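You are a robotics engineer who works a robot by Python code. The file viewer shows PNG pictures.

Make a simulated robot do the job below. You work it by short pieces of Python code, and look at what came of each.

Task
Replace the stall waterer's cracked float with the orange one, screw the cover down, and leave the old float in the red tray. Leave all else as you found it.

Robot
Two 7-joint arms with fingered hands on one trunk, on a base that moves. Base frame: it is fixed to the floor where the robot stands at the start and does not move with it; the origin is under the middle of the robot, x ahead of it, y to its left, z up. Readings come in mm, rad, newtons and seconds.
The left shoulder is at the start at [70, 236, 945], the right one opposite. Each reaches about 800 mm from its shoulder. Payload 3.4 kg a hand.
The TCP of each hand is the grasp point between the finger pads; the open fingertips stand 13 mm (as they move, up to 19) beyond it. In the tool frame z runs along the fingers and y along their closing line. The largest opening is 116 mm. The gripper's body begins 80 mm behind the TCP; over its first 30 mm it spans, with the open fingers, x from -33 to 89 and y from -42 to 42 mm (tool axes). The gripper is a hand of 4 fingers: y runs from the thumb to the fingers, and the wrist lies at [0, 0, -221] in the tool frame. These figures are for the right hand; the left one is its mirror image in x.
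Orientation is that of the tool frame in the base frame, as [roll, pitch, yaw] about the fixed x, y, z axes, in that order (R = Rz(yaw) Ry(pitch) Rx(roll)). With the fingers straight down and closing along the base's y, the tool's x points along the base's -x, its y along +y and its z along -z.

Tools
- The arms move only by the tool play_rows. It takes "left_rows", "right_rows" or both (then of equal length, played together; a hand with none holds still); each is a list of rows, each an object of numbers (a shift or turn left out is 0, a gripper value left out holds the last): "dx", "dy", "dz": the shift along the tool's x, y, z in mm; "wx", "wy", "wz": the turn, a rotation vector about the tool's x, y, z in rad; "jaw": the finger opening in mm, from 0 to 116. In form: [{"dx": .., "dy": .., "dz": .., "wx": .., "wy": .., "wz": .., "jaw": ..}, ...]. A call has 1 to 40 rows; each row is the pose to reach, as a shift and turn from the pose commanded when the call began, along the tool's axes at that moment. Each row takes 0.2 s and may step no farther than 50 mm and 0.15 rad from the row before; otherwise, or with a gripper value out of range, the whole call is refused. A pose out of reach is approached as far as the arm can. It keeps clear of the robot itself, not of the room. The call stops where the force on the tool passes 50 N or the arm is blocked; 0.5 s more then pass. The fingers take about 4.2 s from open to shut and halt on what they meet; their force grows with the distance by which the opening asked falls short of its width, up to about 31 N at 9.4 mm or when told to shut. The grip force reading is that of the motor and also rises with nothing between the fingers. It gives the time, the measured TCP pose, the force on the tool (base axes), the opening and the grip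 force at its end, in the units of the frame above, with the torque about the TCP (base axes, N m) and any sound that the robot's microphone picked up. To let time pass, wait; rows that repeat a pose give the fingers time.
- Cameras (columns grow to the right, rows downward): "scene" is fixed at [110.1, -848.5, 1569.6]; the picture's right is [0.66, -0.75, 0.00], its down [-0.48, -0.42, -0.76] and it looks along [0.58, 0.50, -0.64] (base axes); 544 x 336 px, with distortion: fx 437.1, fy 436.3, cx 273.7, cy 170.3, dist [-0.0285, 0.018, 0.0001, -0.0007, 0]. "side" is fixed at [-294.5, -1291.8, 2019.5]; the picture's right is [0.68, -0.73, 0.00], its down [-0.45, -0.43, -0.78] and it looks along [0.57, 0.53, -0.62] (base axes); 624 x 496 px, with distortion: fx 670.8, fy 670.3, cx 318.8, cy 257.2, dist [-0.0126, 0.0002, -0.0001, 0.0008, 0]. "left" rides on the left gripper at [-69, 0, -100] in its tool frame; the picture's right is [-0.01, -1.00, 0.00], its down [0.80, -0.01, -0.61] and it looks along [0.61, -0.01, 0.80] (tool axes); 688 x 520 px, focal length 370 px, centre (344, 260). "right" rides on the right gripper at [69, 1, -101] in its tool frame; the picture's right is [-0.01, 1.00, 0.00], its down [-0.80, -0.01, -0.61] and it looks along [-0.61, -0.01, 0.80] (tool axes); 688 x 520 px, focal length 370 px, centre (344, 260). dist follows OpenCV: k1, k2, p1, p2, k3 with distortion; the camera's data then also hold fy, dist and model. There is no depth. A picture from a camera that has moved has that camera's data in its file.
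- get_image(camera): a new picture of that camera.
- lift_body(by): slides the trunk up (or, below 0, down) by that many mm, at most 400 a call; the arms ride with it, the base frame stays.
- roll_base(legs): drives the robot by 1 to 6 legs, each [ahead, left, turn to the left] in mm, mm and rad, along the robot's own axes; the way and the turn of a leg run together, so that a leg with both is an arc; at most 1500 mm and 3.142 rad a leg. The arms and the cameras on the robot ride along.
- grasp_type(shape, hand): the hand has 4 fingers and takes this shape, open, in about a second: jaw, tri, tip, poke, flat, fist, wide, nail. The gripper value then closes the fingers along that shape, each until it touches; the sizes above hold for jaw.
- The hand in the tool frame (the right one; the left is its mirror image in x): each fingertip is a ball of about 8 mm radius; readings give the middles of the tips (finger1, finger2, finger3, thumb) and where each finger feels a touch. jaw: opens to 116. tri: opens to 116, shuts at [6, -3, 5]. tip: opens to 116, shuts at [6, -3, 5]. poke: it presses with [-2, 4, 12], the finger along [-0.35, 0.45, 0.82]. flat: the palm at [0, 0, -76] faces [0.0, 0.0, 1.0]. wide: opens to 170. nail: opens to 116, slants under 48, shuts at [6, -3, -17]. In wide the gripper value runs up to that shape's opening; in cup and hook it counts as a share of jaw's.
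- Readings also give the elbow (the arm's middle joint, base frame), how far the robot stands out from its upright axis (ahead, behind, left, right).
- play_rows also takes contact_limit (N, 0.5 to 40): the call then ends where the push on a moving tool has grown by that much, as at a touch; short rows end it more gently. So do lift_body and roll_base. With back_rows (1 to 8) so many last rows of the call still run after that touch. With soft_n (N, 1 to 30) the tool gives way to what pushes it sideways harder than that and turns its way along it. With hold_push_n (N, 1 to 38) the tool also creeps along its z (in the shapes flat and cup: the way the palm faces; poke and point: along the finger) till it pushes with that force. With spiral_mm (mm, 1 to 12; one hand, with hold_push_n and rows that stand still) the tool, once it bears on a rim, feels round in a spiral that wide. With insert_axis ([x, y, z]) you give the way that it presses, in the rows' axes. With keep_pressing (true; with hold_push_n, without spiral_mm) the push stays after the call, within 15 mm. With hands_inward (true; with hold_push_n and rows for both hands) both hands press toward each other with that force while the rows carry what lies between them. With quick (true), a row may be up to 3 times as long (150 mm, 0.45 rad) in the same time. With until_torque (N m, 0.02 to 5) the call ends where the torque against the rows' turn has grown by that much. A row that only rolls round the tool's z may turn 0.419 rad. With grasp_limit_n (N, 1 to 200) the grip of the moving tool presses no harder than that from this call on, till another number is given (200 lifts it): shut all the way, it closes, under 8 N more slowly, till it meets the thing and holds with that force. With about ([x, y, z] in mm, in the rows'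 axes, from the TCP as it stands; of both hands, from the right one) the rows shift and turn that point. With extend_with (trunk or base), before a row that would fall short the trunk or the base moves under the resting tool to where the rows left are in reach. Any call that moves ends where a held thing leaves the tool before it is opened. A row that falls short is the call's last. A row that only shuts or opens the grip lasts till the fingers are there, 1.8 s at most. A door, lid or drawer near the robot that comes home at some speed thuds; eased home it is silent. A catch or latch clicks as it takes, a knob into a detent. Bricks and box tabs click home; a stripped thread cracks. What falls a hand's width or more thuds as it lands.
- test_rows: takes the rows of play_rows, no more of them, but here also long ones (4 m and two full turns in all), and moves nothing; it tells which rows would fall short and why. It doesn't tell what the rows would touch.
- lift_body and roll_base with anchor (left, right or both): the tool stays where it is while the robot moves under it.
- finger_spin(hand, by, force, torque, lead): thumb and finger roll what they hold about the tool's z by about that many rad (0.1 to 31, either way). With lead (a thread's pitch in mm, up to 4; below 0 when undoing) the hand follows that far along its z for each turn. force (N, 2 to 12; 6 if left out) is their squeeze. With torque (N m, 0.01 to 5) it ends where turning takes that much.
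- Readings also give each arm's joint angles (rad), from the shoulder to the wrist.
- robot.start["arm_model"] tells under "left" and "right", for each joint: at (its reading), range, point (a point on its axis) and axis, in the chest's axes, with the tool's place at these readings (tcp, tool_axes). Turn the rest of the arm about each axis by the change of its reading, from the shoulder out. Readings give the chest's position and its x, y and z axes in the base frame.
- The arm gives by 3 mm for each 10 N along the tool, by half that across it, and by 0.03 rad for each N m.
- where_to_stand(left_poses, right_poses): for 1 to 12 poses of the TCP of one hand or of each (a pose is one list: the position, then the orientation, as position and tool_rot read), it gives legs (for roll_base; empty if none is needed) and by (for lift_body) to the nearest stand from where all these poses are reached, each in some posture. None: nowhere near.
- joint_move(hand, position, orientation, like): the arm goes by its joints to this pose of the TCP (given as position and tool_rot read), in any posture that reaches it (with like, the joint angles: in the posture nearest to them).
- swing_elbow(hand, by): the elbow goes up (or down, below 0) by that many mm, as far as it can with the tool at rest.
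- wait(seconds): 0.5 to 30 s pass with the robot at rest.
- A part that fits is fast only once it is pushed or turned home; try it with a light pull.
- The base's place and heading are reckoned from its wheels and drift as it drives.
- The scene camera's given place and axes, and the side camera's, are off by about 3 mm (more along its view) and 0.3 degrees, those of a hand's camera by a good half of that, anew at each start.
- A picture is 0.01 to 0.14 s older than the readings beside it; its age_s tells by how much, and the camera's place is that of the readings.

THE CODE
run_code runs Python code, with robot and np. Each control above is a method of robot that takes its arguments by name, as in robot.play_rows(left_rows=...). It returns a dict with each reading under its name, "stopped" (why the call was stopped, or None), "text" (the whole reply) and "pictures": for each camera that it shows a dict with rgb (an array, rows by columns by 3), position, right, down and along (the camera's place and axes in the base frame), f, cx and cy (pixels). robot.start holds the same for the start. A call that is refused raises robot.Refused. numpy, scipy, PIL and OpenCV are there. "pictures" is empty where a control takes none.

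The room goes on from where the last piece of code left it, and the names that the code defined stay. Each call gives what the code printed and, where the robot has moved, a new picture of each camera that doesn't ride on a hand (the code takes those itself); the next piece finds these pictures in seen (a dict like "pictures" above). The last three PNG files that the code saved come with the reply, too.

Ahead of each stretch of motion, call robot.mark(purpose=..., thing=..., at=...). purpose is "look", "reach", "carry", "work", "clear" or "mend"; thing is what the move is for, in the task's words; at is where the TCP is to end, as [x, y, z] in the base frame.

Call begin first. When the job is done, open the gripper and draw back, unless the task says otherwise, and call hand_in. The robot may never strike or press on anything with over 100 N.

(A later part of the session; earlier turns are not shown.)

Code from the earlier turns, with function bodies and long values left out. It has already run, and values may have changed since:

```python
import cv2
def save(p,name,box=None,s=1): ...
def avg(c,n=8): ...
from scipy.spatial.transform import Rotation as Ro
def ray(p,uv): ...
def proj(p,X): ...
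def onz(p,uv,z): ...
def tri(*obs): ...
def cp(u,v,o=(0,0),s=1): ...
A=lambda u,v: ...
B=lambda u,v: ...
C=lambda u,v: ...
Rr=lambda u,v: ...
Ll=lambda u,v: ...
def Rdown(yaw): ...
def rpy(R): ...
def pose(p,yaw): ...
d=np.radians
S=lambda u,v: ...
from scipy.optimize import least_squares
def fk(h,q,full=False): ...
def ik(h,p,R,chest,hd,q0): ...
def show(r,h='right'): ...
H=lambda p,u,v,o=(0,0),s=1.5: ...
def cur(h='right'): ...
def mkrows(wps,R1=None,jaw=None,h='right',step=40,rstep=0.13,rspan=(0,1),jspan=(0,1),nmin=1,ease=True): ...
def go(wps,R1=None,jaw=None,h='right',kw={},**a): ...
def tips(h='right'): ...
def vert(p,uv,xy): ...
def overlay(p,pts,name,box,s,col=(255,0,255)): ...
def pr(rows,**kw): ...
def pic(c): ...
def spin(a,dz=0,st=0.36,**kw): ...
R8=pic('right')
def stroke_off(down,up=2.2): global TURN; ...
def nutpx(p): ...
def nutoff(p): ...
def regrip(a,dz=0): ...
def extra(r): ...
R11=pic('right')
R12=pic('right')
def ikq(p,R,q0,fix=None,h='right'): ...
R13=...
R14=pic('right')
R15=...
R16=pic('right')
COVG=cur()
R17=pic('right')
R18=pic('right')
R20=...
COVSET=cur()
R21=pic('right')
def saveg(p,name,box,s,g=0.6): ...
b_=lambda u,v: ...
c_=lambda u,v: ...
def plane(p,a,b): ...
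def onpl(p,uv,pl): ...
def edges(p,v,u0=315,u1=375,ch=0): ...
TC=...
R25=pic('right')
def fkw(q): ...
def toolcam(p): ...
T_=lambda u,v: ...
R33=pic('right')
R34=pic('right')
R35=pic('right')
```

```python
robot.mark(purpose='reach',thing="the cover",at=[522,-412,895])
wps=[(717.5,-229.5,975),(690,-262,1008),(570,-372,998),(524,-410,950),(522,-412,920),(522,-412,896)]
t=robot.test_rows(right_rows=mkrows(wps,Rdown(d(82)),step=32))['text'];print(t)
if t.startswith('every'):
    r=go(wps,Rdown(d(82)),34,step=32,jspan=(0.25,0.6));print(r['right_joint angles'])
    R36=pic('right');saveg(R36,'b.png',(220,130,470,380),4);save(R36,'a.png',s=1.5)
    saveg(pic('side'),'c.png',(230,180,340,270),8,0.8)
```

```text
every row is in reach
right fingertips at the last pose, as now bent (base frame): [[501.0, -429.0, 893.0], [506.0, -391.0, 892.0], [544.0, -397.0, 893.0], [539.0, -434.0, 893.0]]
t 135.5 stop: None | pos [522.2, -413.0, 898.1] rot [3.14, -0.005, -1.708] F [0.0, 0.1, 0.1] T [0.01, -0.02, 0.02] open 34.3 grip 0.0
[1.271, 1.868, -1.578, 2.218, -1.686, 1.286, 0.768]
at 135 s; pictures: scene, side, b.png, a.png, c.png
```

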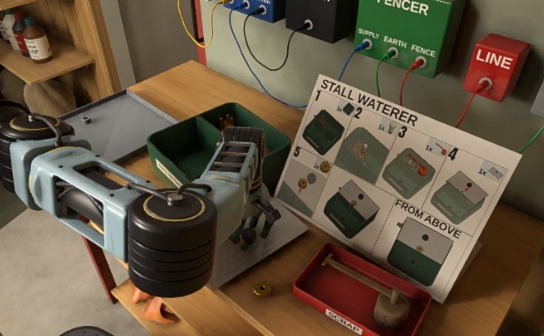

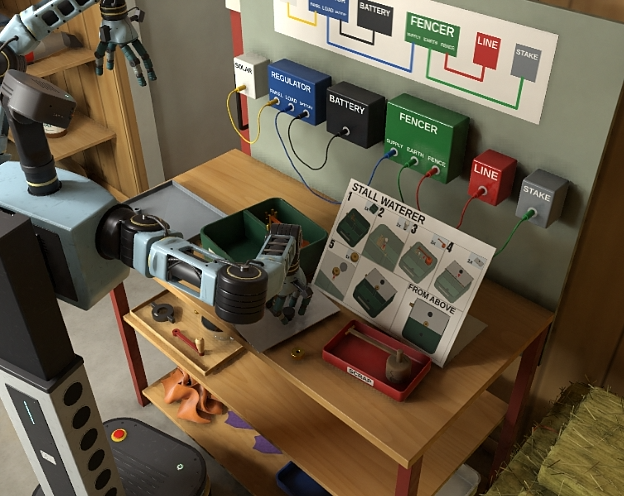

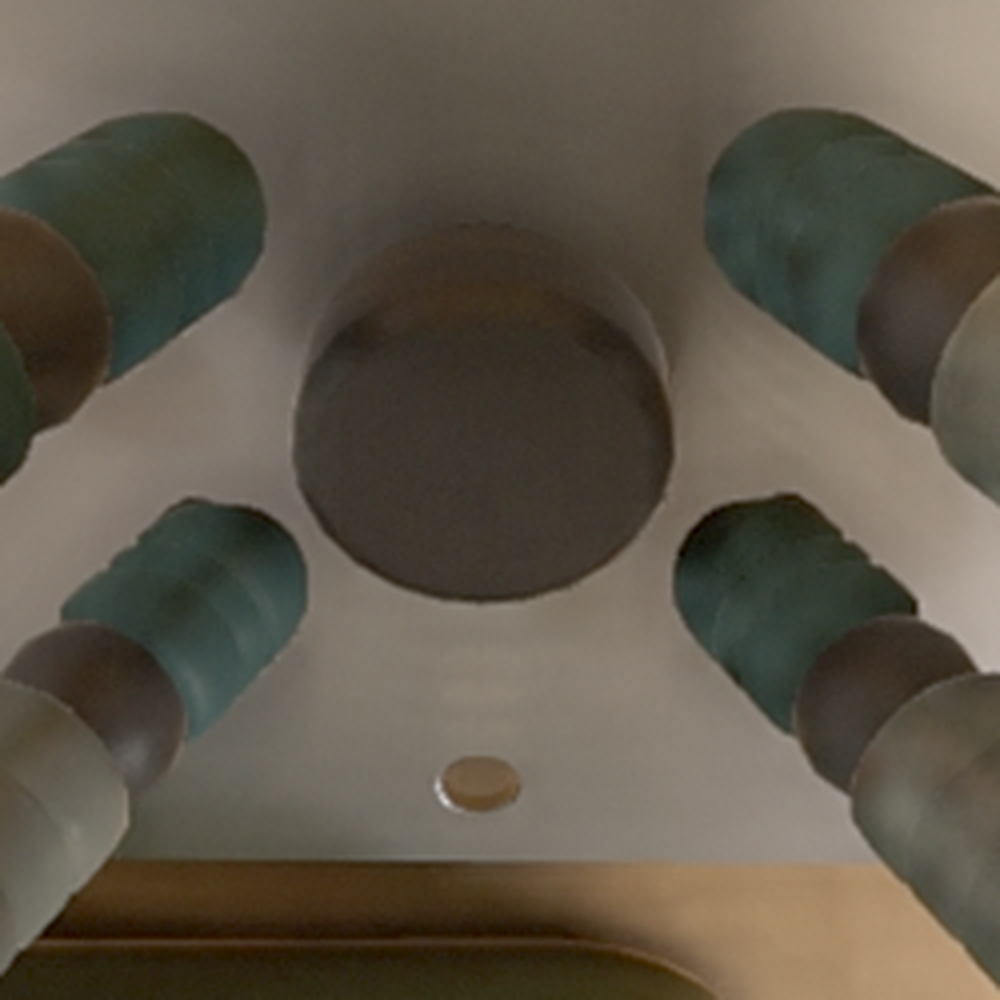

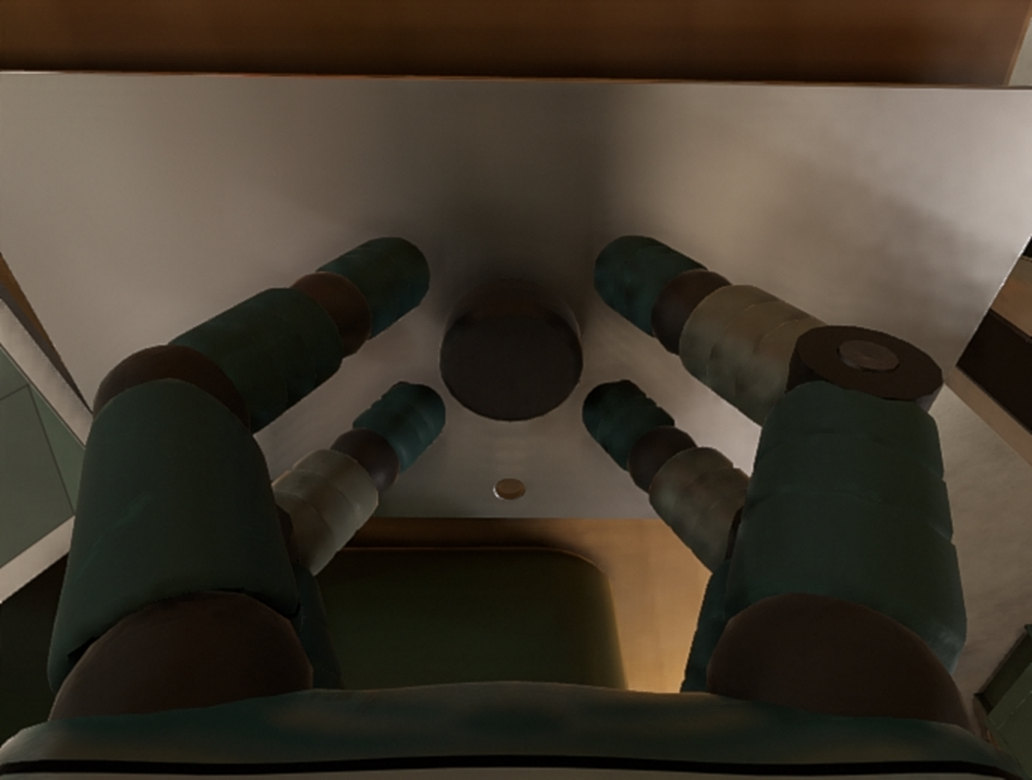

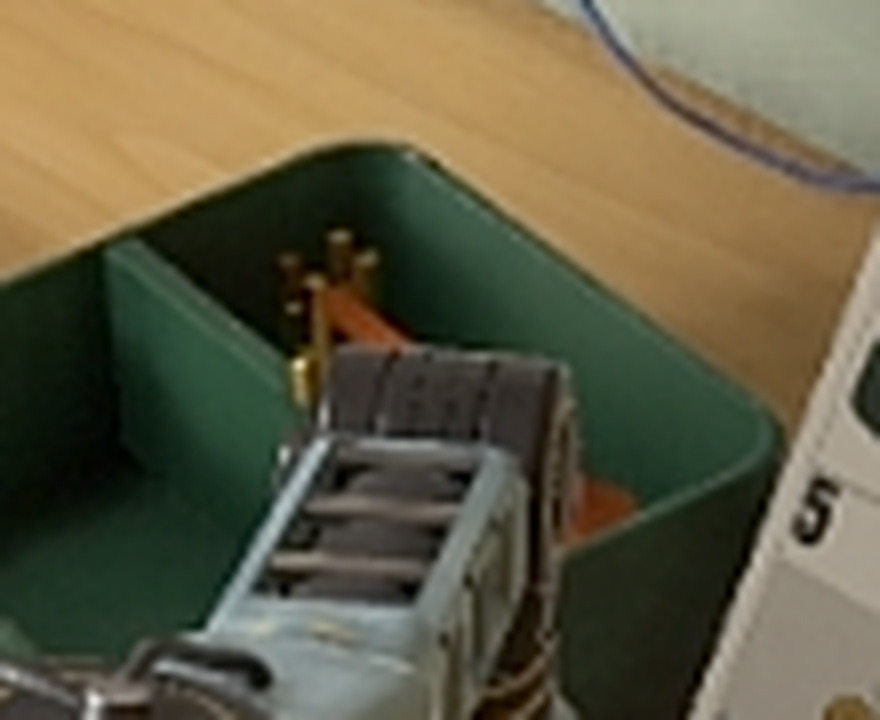

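```python
def hedge(p,us,v0,v1,sign):
    g=p['rgb'].astype(float)[...,2];out=[]
    for u in us:
        dg=sign*np.diff(g[v0:v1,u-3:u+4].mean(1));i=int(np.argmax(dg[1:-1]))+1;a,b,c=dg[i-1:i+2]
        out.append((u,v0+i+.5+.5*(a-c)/(a-2*b+c)))
    return np.array(out)
def coverpose(p):
    e=hedge(p,range(30,660,30),36,70,1);Q=np.array([onz(TC,tuple(x),21.5) for x in e]);k=np.polyfit(Q[:,1],Q[:,0],1)
    e2=hedge(p,range(290,396,8),336,356,-1);Q=np.array([onz(TC,tuple(x),21.5) for x in e2]);k2=np.polyfit(Q[:,1],Q[:,0],1)
    return np.round([-k[0],k[1],-k2[0],k2[1]],4).tolist()
for p in (R16,R17,R18,R36): print(coverpose(p))
th=coverpose(R36)[0]-coverpose(R16)[0];print(th);assert abs(th)<0.04
r=pr([dict(dz=1.0,wz=th/2,jaw=28),dict(dz=1.9,wz=th,jaw=22),dict(dz=1.9,wz=th,jaw=0)],grasp_limit_n=18)
R37=pic('right');print(coverpose(R37))
CT=np.array([727.7,-205.3])
wps=[(522,-412,930),(522,-412,985),(537,-398,1018),(600,-310,1030),(690,-228,1030),(*CT,1022),(*CT,1010)]
a=dict(step=24,rspan=(0.3,0.93),rstep=0.13)
t=robot.test_rows(right_rows=mkrows(wps,Rdown(np.pi-0.136),**a))['text'];print(t)
if t.startswith('every') and r['right_grip_force']>8:
    robot.mark(purpose='carry',thing="the cover",at=[*CT,986])
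    r=go(wps,Rdown(np.pi-0.136),**a);print(r['right_joint angles'])
    R38=pic('right');save(R38,'c.png',(220,130,470,380),4);save(R38,'a.png',s=1.5);print(coverpose(R38))
```

```text
[0.004, 51.7136, 0.0117, -79.3507]
[0.002, 51.5142, 0.0039, -79.782]
[0.0143, 52.3561, 0.0225, -77.259]
[0.0244, 51.7887, 0.0204, -77.8232]
0.0204
t 137.5 stop: None | pos [522.7, -412.3, 895.4] rot [-3.141, -0.006, -1.724] F [-1.0, 0.3, 0.3] T [-0.01, 0.02, 0.02] open 11.6 grip 14.3
   extra {'right_touch': [[14.1, 5.7, 2.9], [-13.6, 5.1, 3.0], [-14.2, -7.3, 3.0], [14.9, -7.2, 2.5]]}
[0.0045, 52.4016, 0.0163, -79.2146]
every row is in reach
right fingertips at the last pose, as now bent (base frame): [[745.0, -218.0, 1009.0], [708.0, -211.0, 1008.0], [710.0, -195.0, 1008.0], [748.0, -201.0, 1009.0]]
t 143.0 stop: None | pos [726.4, -206.8, 1010.1] rot [-3.138, 0.0, -0.142] F [0.5, -0.8, -4.9] T [-0.01, -0.06, 0.02] open 8.9 grip 18.0
   extra {'right_touch': [[14.9, 3.8, 2.8], [-14.2, 1.7, 3.4], [-13.9, -7.3, 3.2], [15.7, -5.3, 2.1]]}
[1.489, 0.808, -1.316, 1.365, -1.67, 1.744, -0.625]
[-0.0165, 53.202, -0.0125, -75.5473]
at 143 s; pictures: scene, side, c.png, a.png
```

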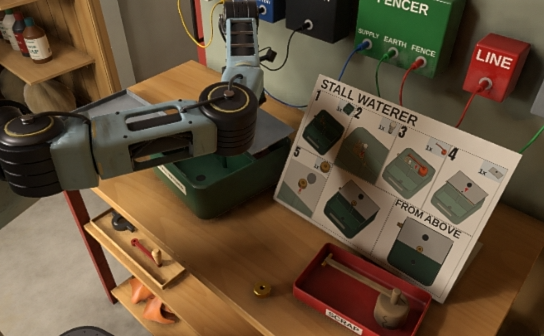

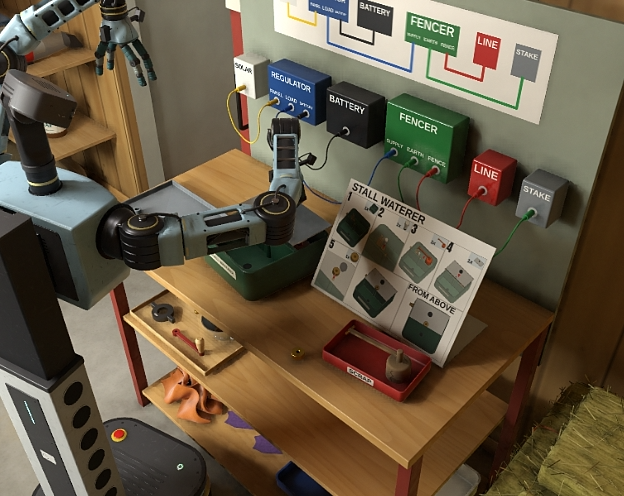

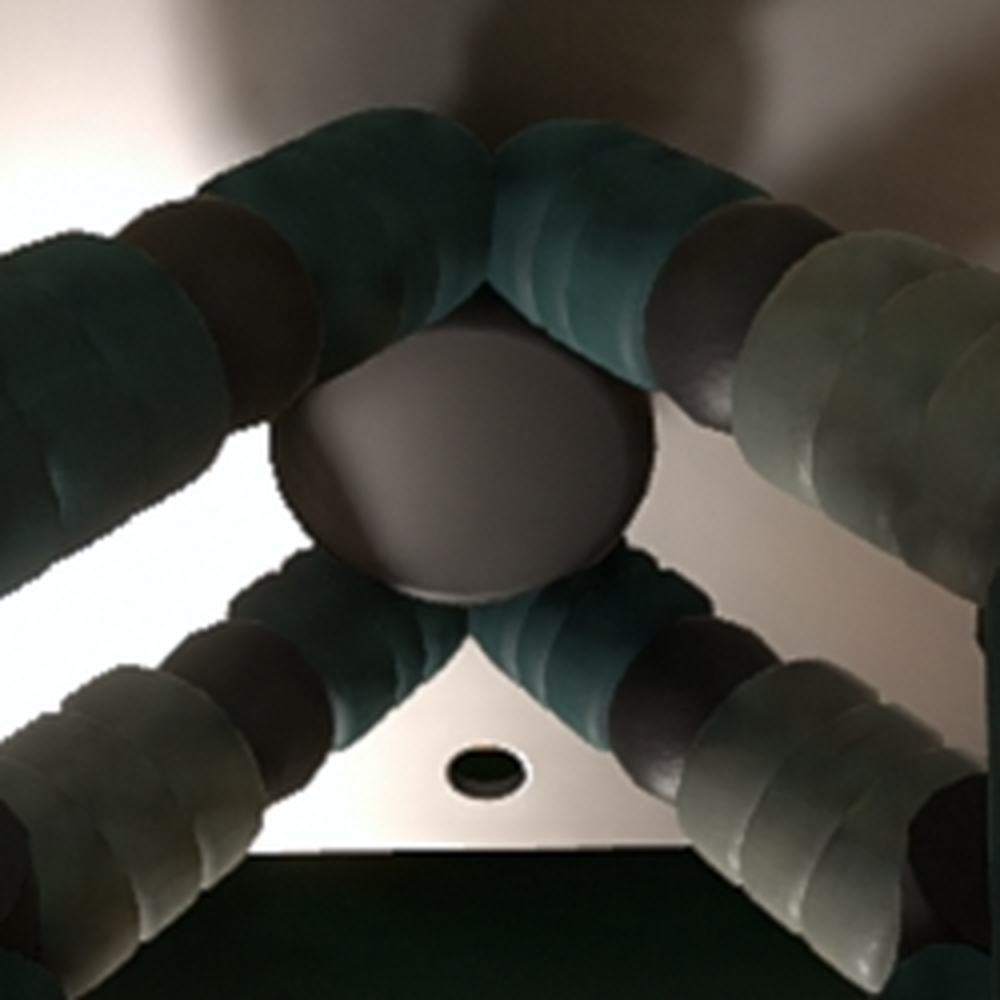

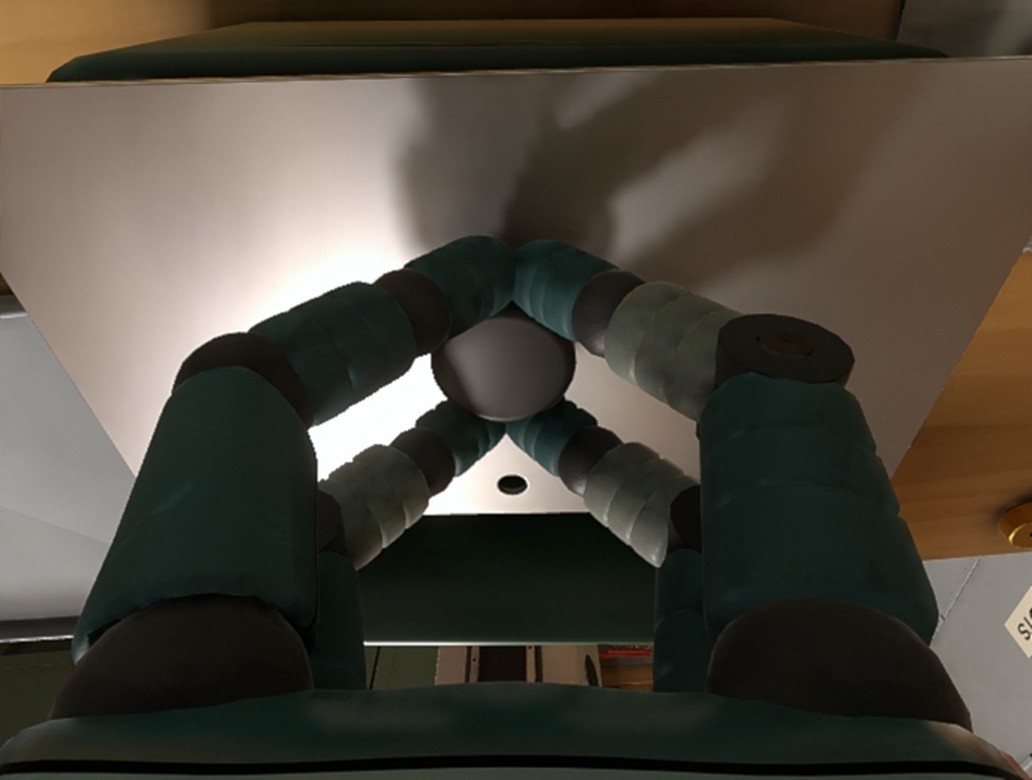

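```python
def vedge(p,vs,guess,w=10):
    g=p['rgb'].astype(float);out=[]
    for v in vs:
        u0=int(guess(v))-w;u0=max(u0,0);row=g[v-1:v+2,u0:u0+2*w].mean(0);dg=np.abs(np.diff(row,axis=0)).sum(1)
        i=int(np.argmax(dg[1:-1]))+1;a,b,c=dg[i-1:i+2];out.append((u0+i+.5+.5*(a-c)/(a-2*b+c),v))
    return np.array(out)
def cfeat(p,hole,knob):
    return dict(rear=hedge(p,range(30,660,30),36,70,1),front=hedge(p,range(290,390,8),336,356,-1),
      left=vedge(p,range(215,305,10),lambda v:(v-176)*0.615),right=vedge(p,range(200,300,10),lambda v:688-(v-166)*0.615),
      hole=cp(*hole,(220,130),4),knob=cp(*knob,(220,130),4))
f16=cfeat(R16,(490,793),(484,614));f38=cfeat(R38,(487,772),(463,604));f18=cfeat(R18,(476,781),(470,610))
LN={}
for k in('rear','front','left','right'):
    Q=np.array([onz(TC,tuple(x),21.5) for x in f16[k]]);m=Q.mean(0);vv=np.linalg.svd(Q-m)[2][0];n=np.cross(vv,[0,0,1]);LN[k]=(m,n);print(k,m,n,np.std((Q-m)@n))
HOLE=onz(TC,f16['hole'],21.5);KB=onz(TC,f16['knob'],0.);print(HOLE,KB)
def cfit(f):
    def res(x):
        R=Ro.from_rotvec(x[3:]).as_matrix();t=x[:3];pl=(R@[0,0,21.5]+t,R[:,2]);o=[]
        for k,(m,n) in LN.items():
            o+=[(R.T@(onpl(TC,tuple(uv),pl)-t)-m)@n for uv in f[k]]
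        o+=list(1.5*(proj(TC,R@HOLE+t)[0]-f['hole']))+list(1.5*(proj(TC,R@KB+t)[0]-f['knob']))
        return o
    s=least_squares(res,np.zeros(6),loss='soft_l1',x_scale=[1,1,1,.01,.01,.01],diff_step=None);R=Ro.from_rotvec(s.x[3:]).as_matrix()
    print('t',s.x[:3],'w',np.round(s.x[3:],4).tolist(),'rms',np.std(s.fun),'hole',R@HOLE+s.x[:3]);return s.x[:3],R
cfit(f18);tc,Rcv=cfit(f38)
print(toolcam(R38)[0],cur()[0],toolcam(R15)[0],toolcam(R18)[0])
for p in (R15,R16,R17,R18,R38): print(np.round(rpy(toolcam(p)[1]),4).tolist())
im=np.vstack([p['rgb'][0:60] for p in (R15,R18,R38)]+[p['rgb'][330:460] for p in (R15,R18,R38)]);saveg(dict(rgb=im),'a.png',None,1.8)
```

```text
rear [51.73 -2.94 21.5 ] [-1. -0.  0.] 0.15244951550704886
front [-79.31  -2.94  21.5 ] [ 1.    0.01 -0.  ] 0.1363882036683753
left [ -21.19 -120.28   21.5 ] [-0.  1.  0.] 0.9043701422727025
right [-18.56 120.27  21.5 ] [-0.06  1.    0.  ] 1.1333101695758165
[-65.41  -0.7   21.5 ] [-18.31  -0.68   0.  ]
t [ 0.42 -1.18  0.1 ] w [-0.0081, 0.0137, 0.0087] rms 0.38621008239758714 hole [-64.68  -2.28  22.5 ]
t [ 1.09 -2.28 -0.05] w [-0.0067, 0.024, -0.0246] rms 0.4311359167580338 hole [-63.79  -1.24  23.01]
[ 727.65 -205.13 1010.45] [ 726.4 -206.8 1010.1] [ 727.92 -202.73 1009.23] [ 726.62 -205.33 1013.86]
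[-3.1345, 0.0018, -0.1389]
[-3.1342, -0.0, -0.1395]
[-3.1352, -0.0006, -0.1395]
[-3.1337, -0.0022, -0.1383]
[-3.1371, 0.0006, -0.1428]
at 143 s; pictures: a.png
```

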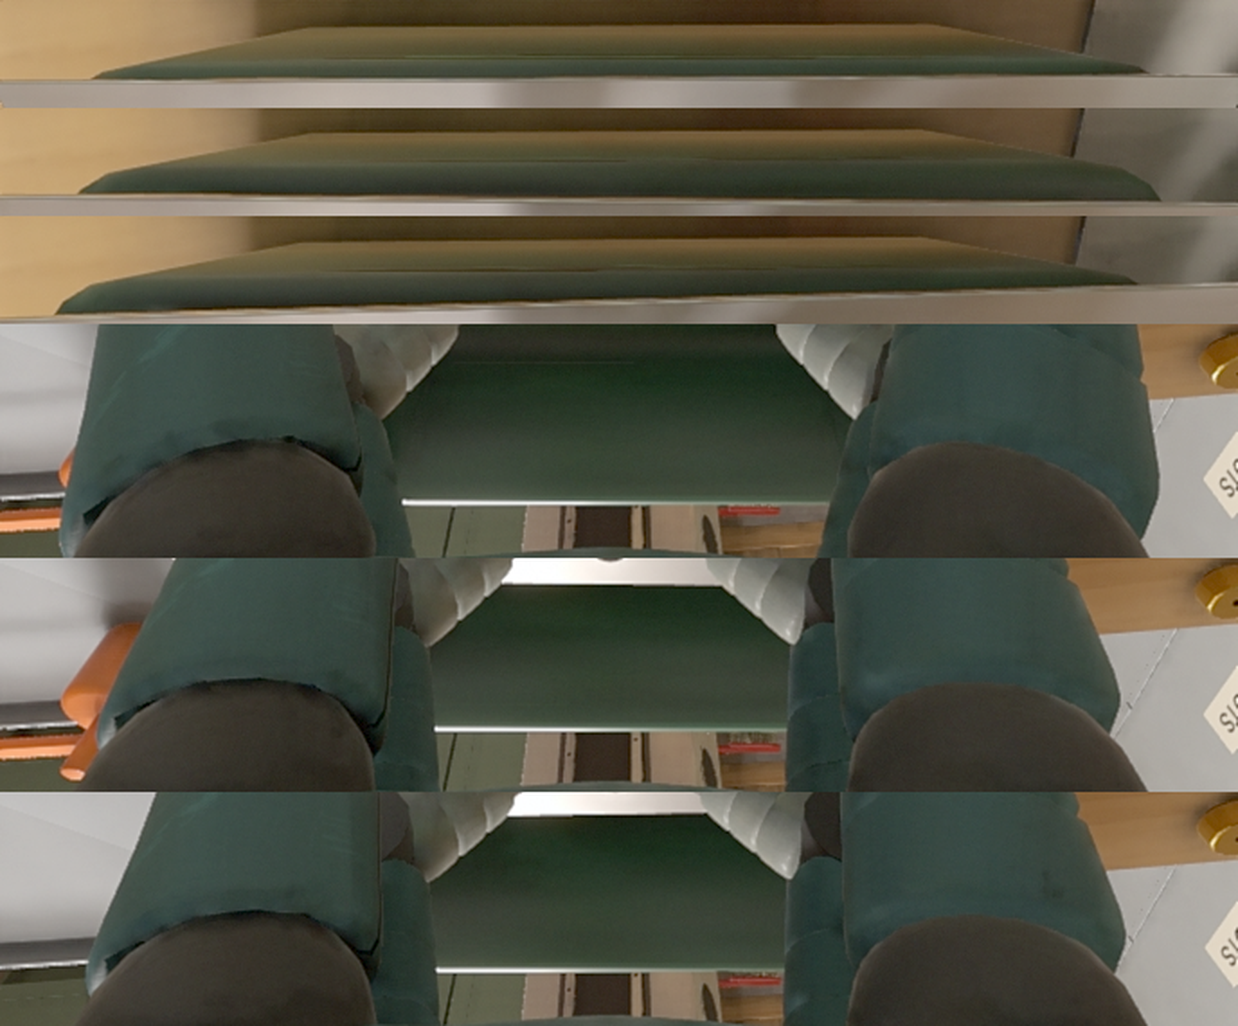

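```python
W=np.array([0.005,-0.022,0.0206]);Tt=np.array([-0.8,1.45])
r=pr([dict(dx=Tt[0]*f,dy=Tt[1]*f,wx=W[0]*f,wy=W[1]*f,wz=W[2]*f,dz=z) for f,z in ((0.5,2),(1,4.5),(1,7),(1,9.5),(1,12),(1,15),(1,19),(1,22),(1,25),(1,28))],contact_limit=5)
R39=pic('right');save(R39,'c.png',(220,130,470,380),4);save(R39,'a.png',s=1.5);print(coverpose(R39))
```

```text
t 145.8 stop: stopped in row 10 (right hand): the force on the tool changed by as much as was asked; the commanded pose now lies on the row's line, as far along as the tool got | pos [726.0, -208.5, 985.5] rot [-3.133, 0.021, -0.163] F [0.0, -0.2, -2.0] T [-0.01, -0.01, 0.0] open 8.9 grip 17.9
   extra {'right_touch': [[15.1, 4.0, 3.4], [-13.3, 3.2, 2.3], [-13.9, -6.8, 2.5], [15.9, -4.5, 2.3]]}
[-0.0132, 52.9461, -0.008, -76.324]
at 146 s; pictures: scene, side, c.png, a.png
```

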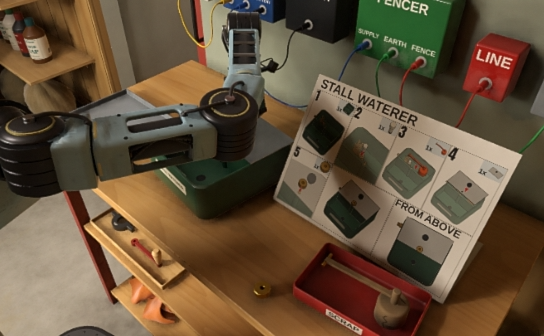

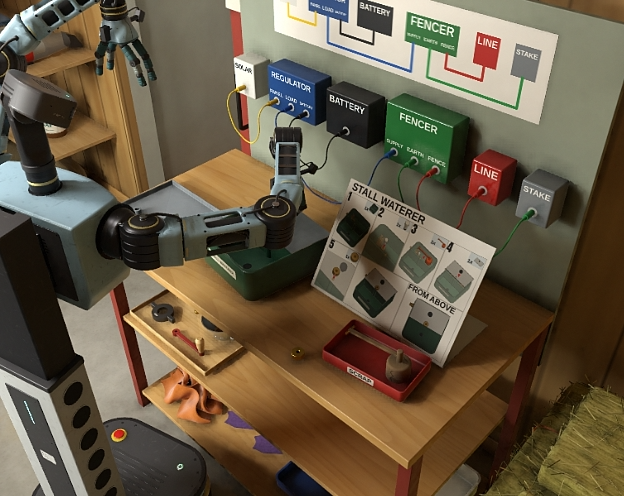

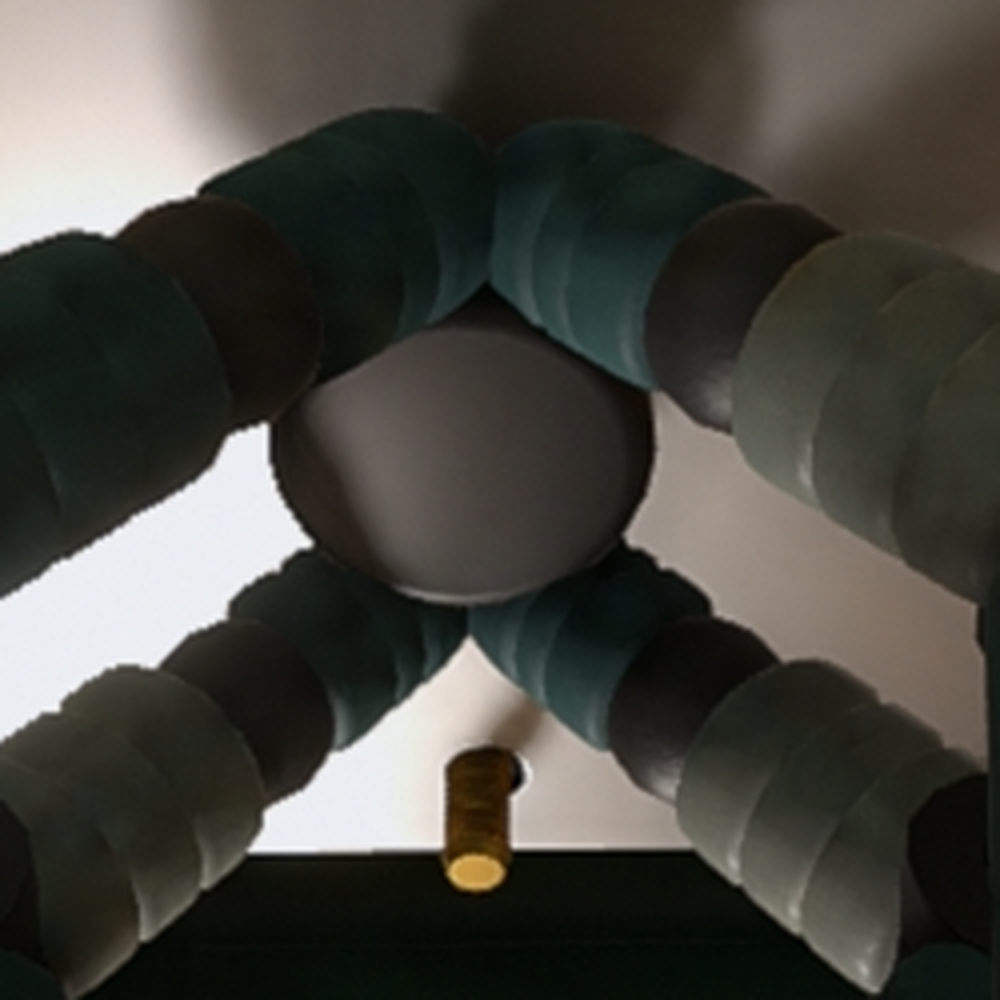

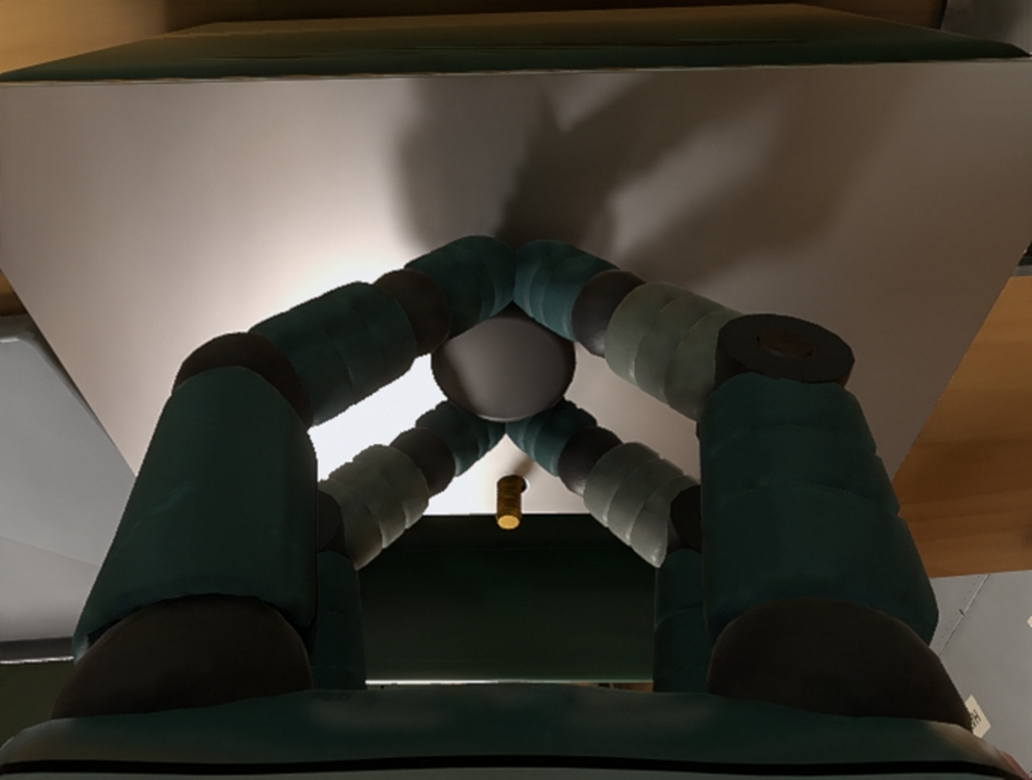

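```python
robot.mark(purpose='clear',thing="the cover",at=[726,-208,1015])
r=pr([dict(dy=-0.8,dz=0.7),dict(dy=-0.8,dz=0.7,jaw=33)])
R40=pic('right');save(R40,'c.png',(220,130,470,380),4)
robot.mark(purpose='reach',thing="the cover's thumb nut",at=[454,-511,875])
NQ=np.array([453.8,-511.2])
wps=[(726,-208.5,1008),(690,-245,1024),(590,-345,1010),(475,-485,950),(*NQ,905),(*NQ,880)]
t=robot.test_rows(right_rows=mkrows(wps,Rdown(d(180)),step=36))['text'];print(t)
if t.startswith('every'):
    r=go(wps,Rdown(d(180)),step=36,rspan=(0.08,0.8));print(r['right_joint angles'])
    R41=pic('right');save(R41,'b.png',(220,130,470,320),4);print(toolcam(R41)[0],toolcam(R14)[0],toolcam(R13)[0])
    save(pic('scene'),'a.png',(130,80,320,240),6)
```

```text
t 147.3 stop: None | pos [726.8, -206.8, 985.2] rot [-3.134, 0.02, -0.159] F [-0.2, -0.1, 0.0] T [-0.03, -0.01, 0.01] open 33.7 grip 0.1
every row is in reach
right fingertips at the last pose, as now bent (base frame): [[472.0, -536.0, 875.0], [434.0, -536.0, 875.0], [434.0, -486.0, 875.0], [472.0, -486.0, 875.0]]
t 151.4 stop: None | pos [451.3, -511.1, 880.7] rot [-3.141, 0.0, -0.003] F [-0.9, 0.6, 0.4] T [0.01, 0.02, 0.02] open 33.0 grip 0.1
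[1.3, 2.215, -1.744, 2.187, -1.665, 1.159, -1.326]
[ 452.91 -510.28  880.17] [ 455.03 -511.46  872.98] [ 454.96 -511.36  873.02]
at 151 s; pictures: scene, side, c.png, b.png, a.png
```

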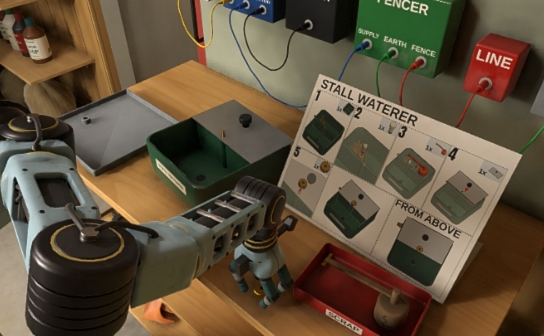

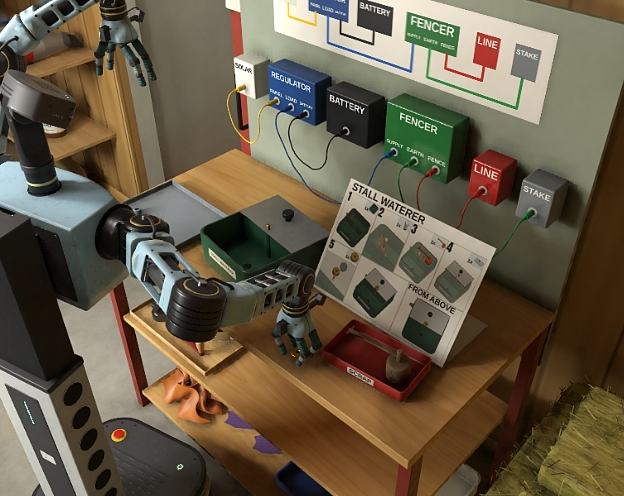

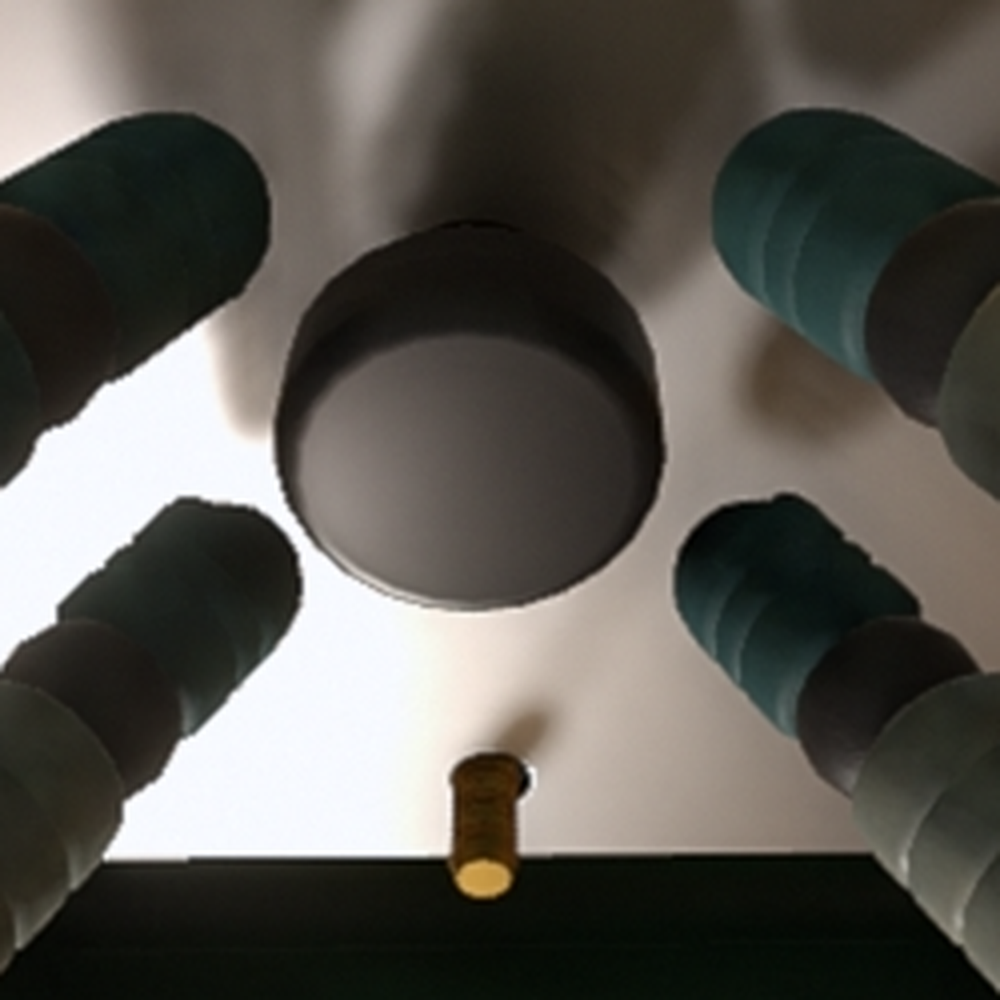

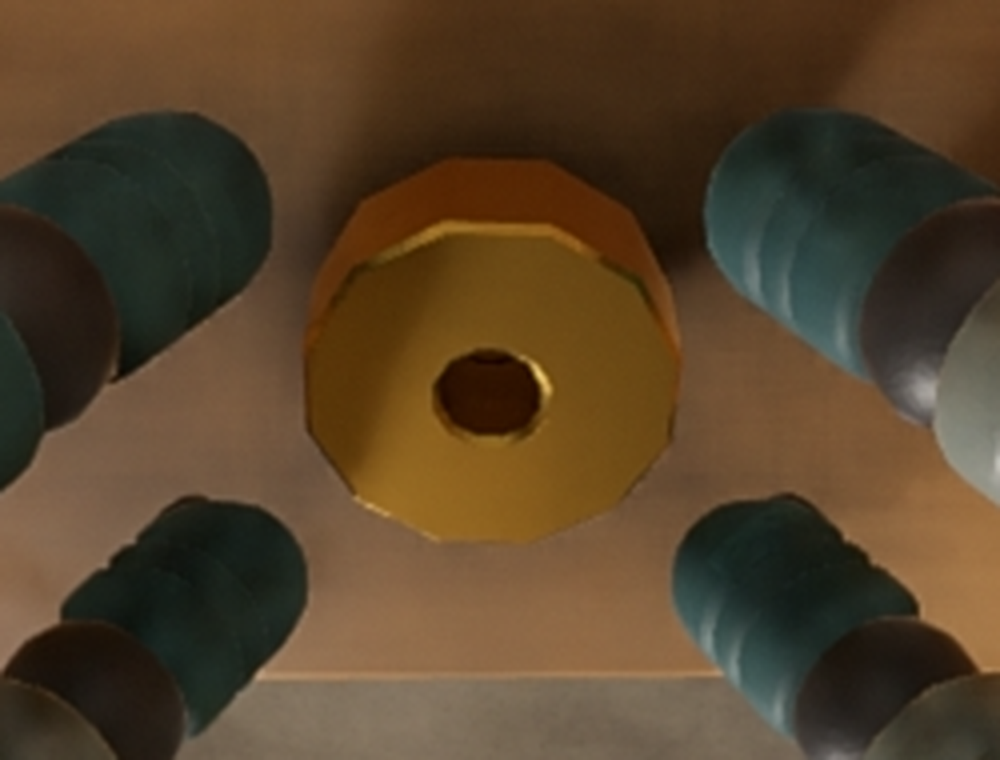

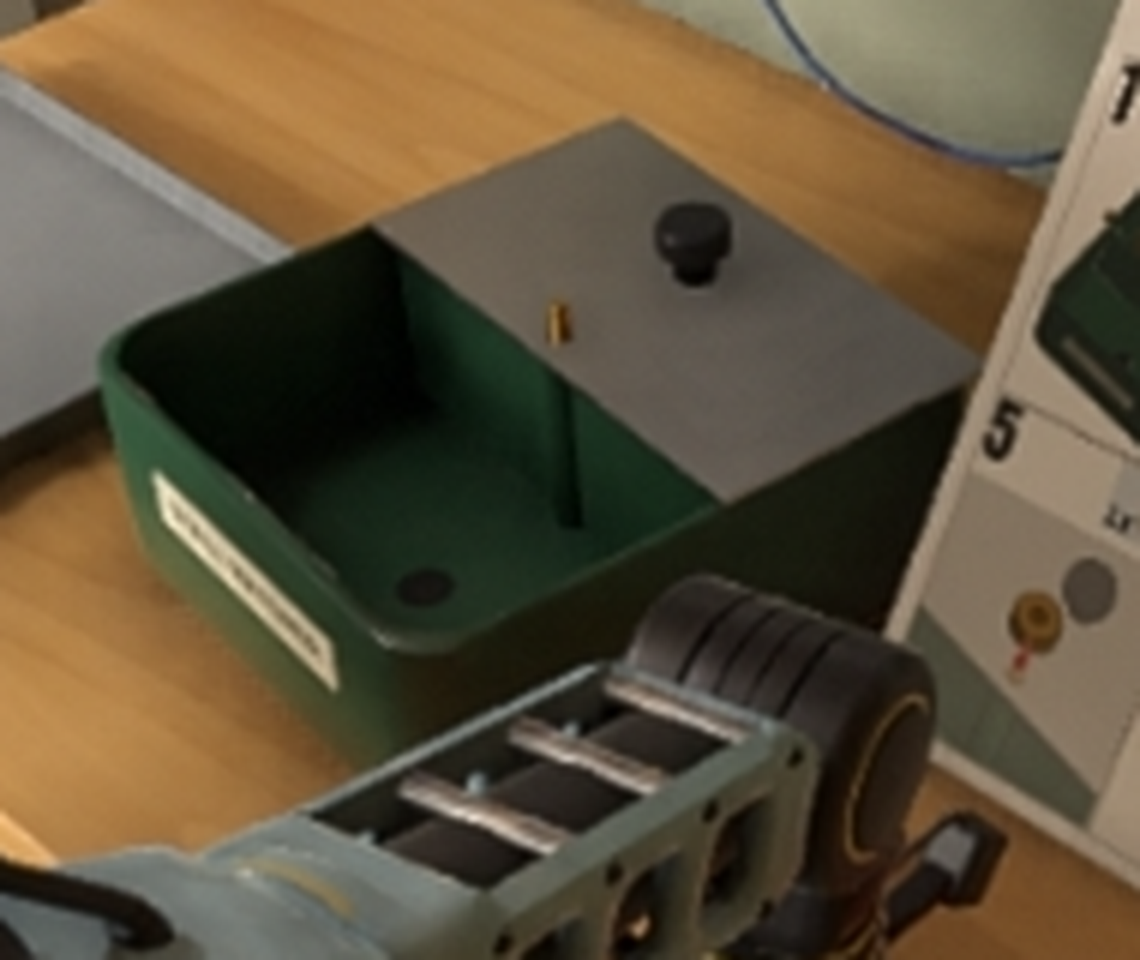

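```python
N_=lambda u,v:H(TC,u,v,(220,130),4)
o=onz(*N_(492,396),7.1)-onz(*N_(484,468),0);print(o)
r=pr([dict(dx=o[0],dy=o[1],dz=3.5,jaw=27),dict(dx=o[0],dy=o[1],dz=6.3,jaw=22),dict(dx=o[0],dy=o[1],dz=6.3,jaw=0)],grasp_limit_n=14)
R42=pic('right');save(R42,'b.png',(220,130,470,320),4)
ST=np.array([662.6,-196.0])
p0=cur()[0]
wps=[(p0[0],p0[1],895),(470,-492,945),(560,-370,1005),(640,-228,1018),(*ST,1008),(*ST,998)]
a=dict(step=34,rspan=(0.04,0.95),rstep=0.145)
t=robot.test_rows(right_rows=mkrows(wps,Rdown(d(305)),**a))['text'];print(t)
if t.startswith('every') and r['right_grip_force']>6:
    robot.mark(purpose='carry',thing="the cover's thumb nut",at=[*ST,982])
    r=go(wps,Rdown(d(305)),**a);print(r['right_joint angles'],r["right joints allow a turn about the tool's z of"])
    R43=pic('right');save(R43,'c.png',(220,130,470,320),4);save(R43,'a.png',s=1.5);print(toolcam(R43)[0])
```

```text
[2.57 0.69 7.1 ]
t 153.3 stop: None | pos [454.4, -512.8, 874.0] rot [-3.141, 0.0, -0.004] F [-1.0, -0.1, -0.7] T [0.0, -0.01, 0.0] open 13.6 grip 9.9
   extra {'right_touch': [[13.9, 7.8, 3.6], [-13.5, 6.2, 2.8], [-14.0, -5.8, 3.1], [13.3, -8.2, 3.5]]}
every row is in reach
right fingertips at the last pose, as now bent (base frame): [[661.0, -173.0, 994.0], [682.0, -205.0, 994.0], [667.0, -215.0, 995.0], [643.0, -185.0, 994.0]]
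t 158.0 stop: None | pos [663.9, -194.1, 997.1] rot [-3.14, -0.004, 2.182] F [-0.2, 1.0, 0.0] T [0.01, 0.01, 0.01] open 9.8 grip 13.7
   extra {'right_touch': [[13.4, 7.2, 3.1], [-14.3, 4.7, 3.7], [-14.0, -6.2, 2.2], [15.8, -7.3, 2.1]]}
[1.414, 0.932, -1.286, 1.7, -1.644, 1.737, -2.74] [5.76, -0.175]
[ 662.82 -194.46  998.03]
at 158 s; pictures: scene, side, b.png, c.png, a.png
```

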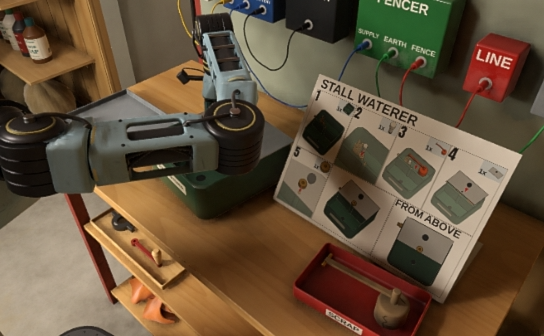

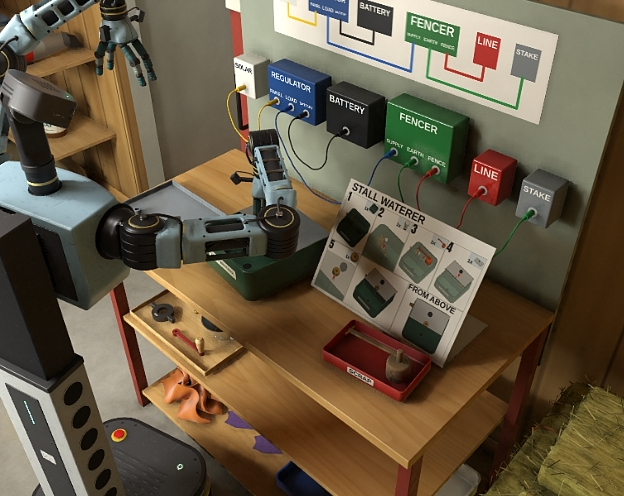

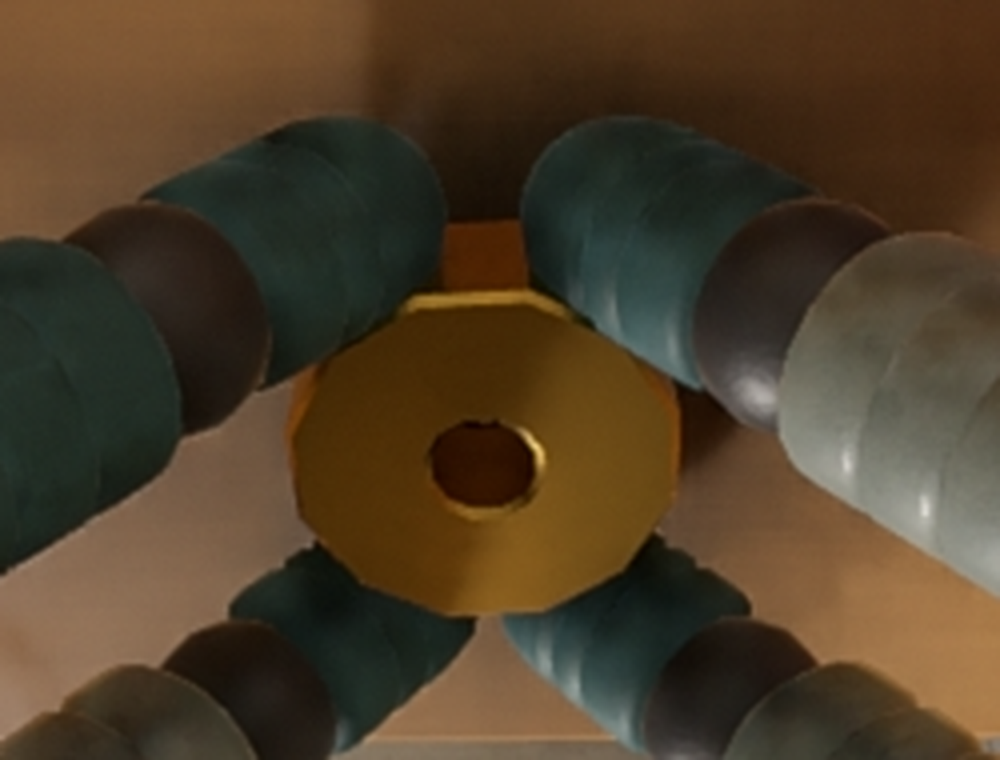

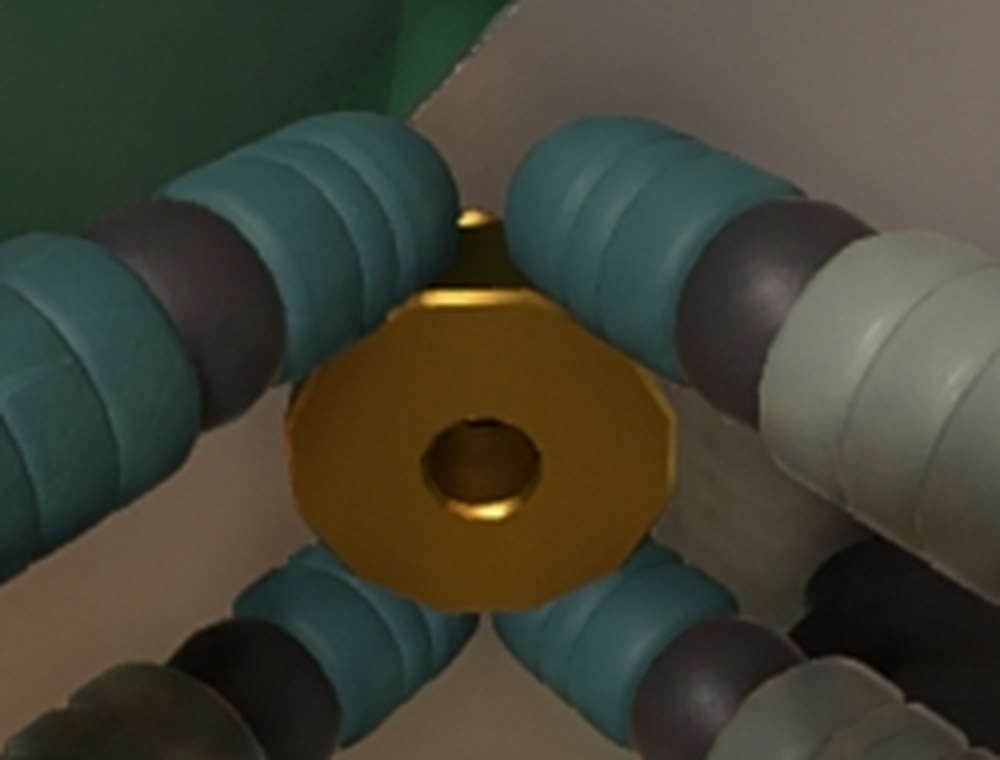

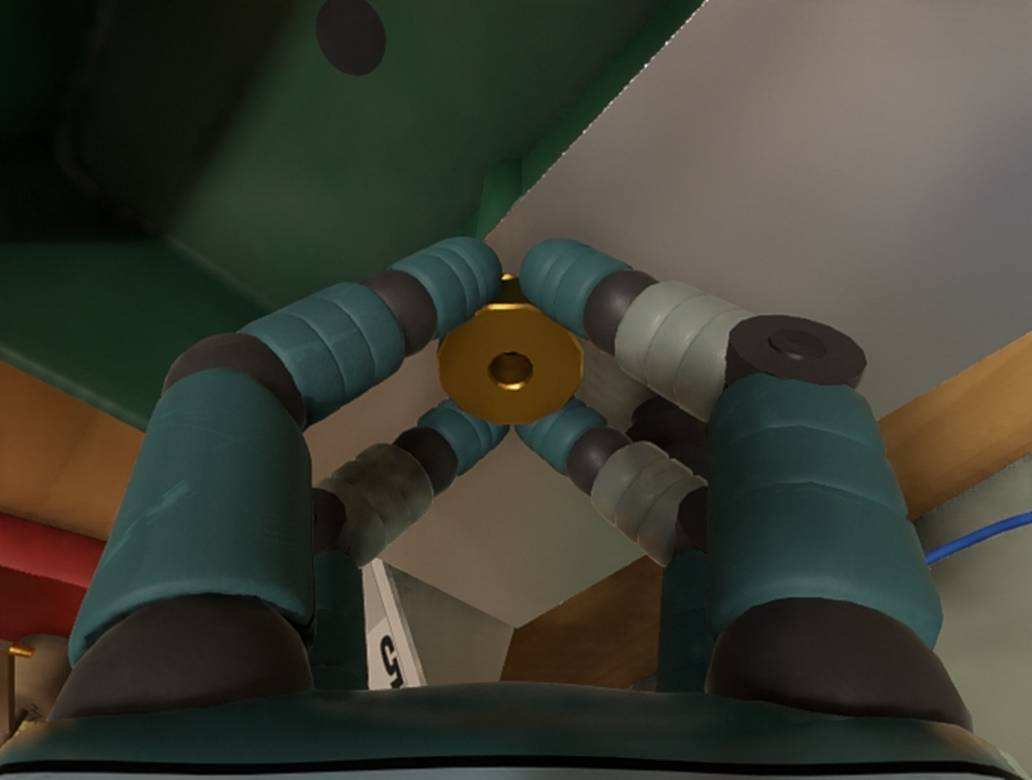

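```python
print('nut now',onz(*N_(481,465),0),'nut R12',onz(*N_(477,483),0),toolcam(R12)[0])
for z in (32,33,34): print('hole near edge',onz(*N_(475,208),z))
def drain(p):
    g=p['rgb'].astype(float)[0:70,180:280];m=((g[...,0]-g[...,1])>-2).astype(np.uint8);m=cv2.morphologyEx(m,cv2.MORPH_OPEN,np.ones((3,3)))
    cs,_=cv2.findContours(m,cv2.RETR_EXTERNAL,cv2.CHAIN_APPROX_NONE);cc=max(cs,key=len)[:,0];cc=cc[cc[:,1]>1]
    e=cv2.fitEllipse(cc);return (e[0][0]+180,e[0][1])
for n,p,z in (('R8',R8,977.8),('R11',R11,983.6),('R12',R12,1001.5),('R43',R43,997.6)):
    print(n,toolcam(p)[0],np.round(rpy(toolcam(p)[1]),3).tolist(),drain(p),onz(TC,drain(p),z-868))
im=np.hstack([p['rgb'][90:460,290:400] for p in (R11,R12,R43)]);saveg(dict(rgb=im),'a.png',None,3)
```

```text
nut now [-1.94 -0.71 -0.  ] nut R12 [-3.78 -1.07  0.  ] [ 660.51 -195.43 1002.24]
hole near edge [ 6.09 -1.37 32.  ]
hole near edge [ 5.62 -1.39 33.  ]
hole near edge [ 5.15 -1.41 34.  ]
R8 [ 662.74 -196.39  979.1 ] [3.139, -0.001, 2.182] (223.4402732849121, 25.027183532714844) [ 51.5  -56.76 109.8 ]
R11 [ 661.54 -194.82  983.96] [3.141, 0.002, 2.18] (227.86852645874023, 26.270261764526367) [ 50.48 -56.26 115.6 ]
R12 [ 660.51 -195.43 1002.24] [3.14, 0.001, 2.18] (235.0482292175293, 22.766265869140625) [ 50.5  -56.84 133.5 ]
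R43 [ 662.82 -194.46  998.03] [-3.138, -0.002, 2.18] (233.35393524169922, 22.625587463378906) [ 50.88 -56.75 129.6 ]
at 158 s; pictures: a.png
```

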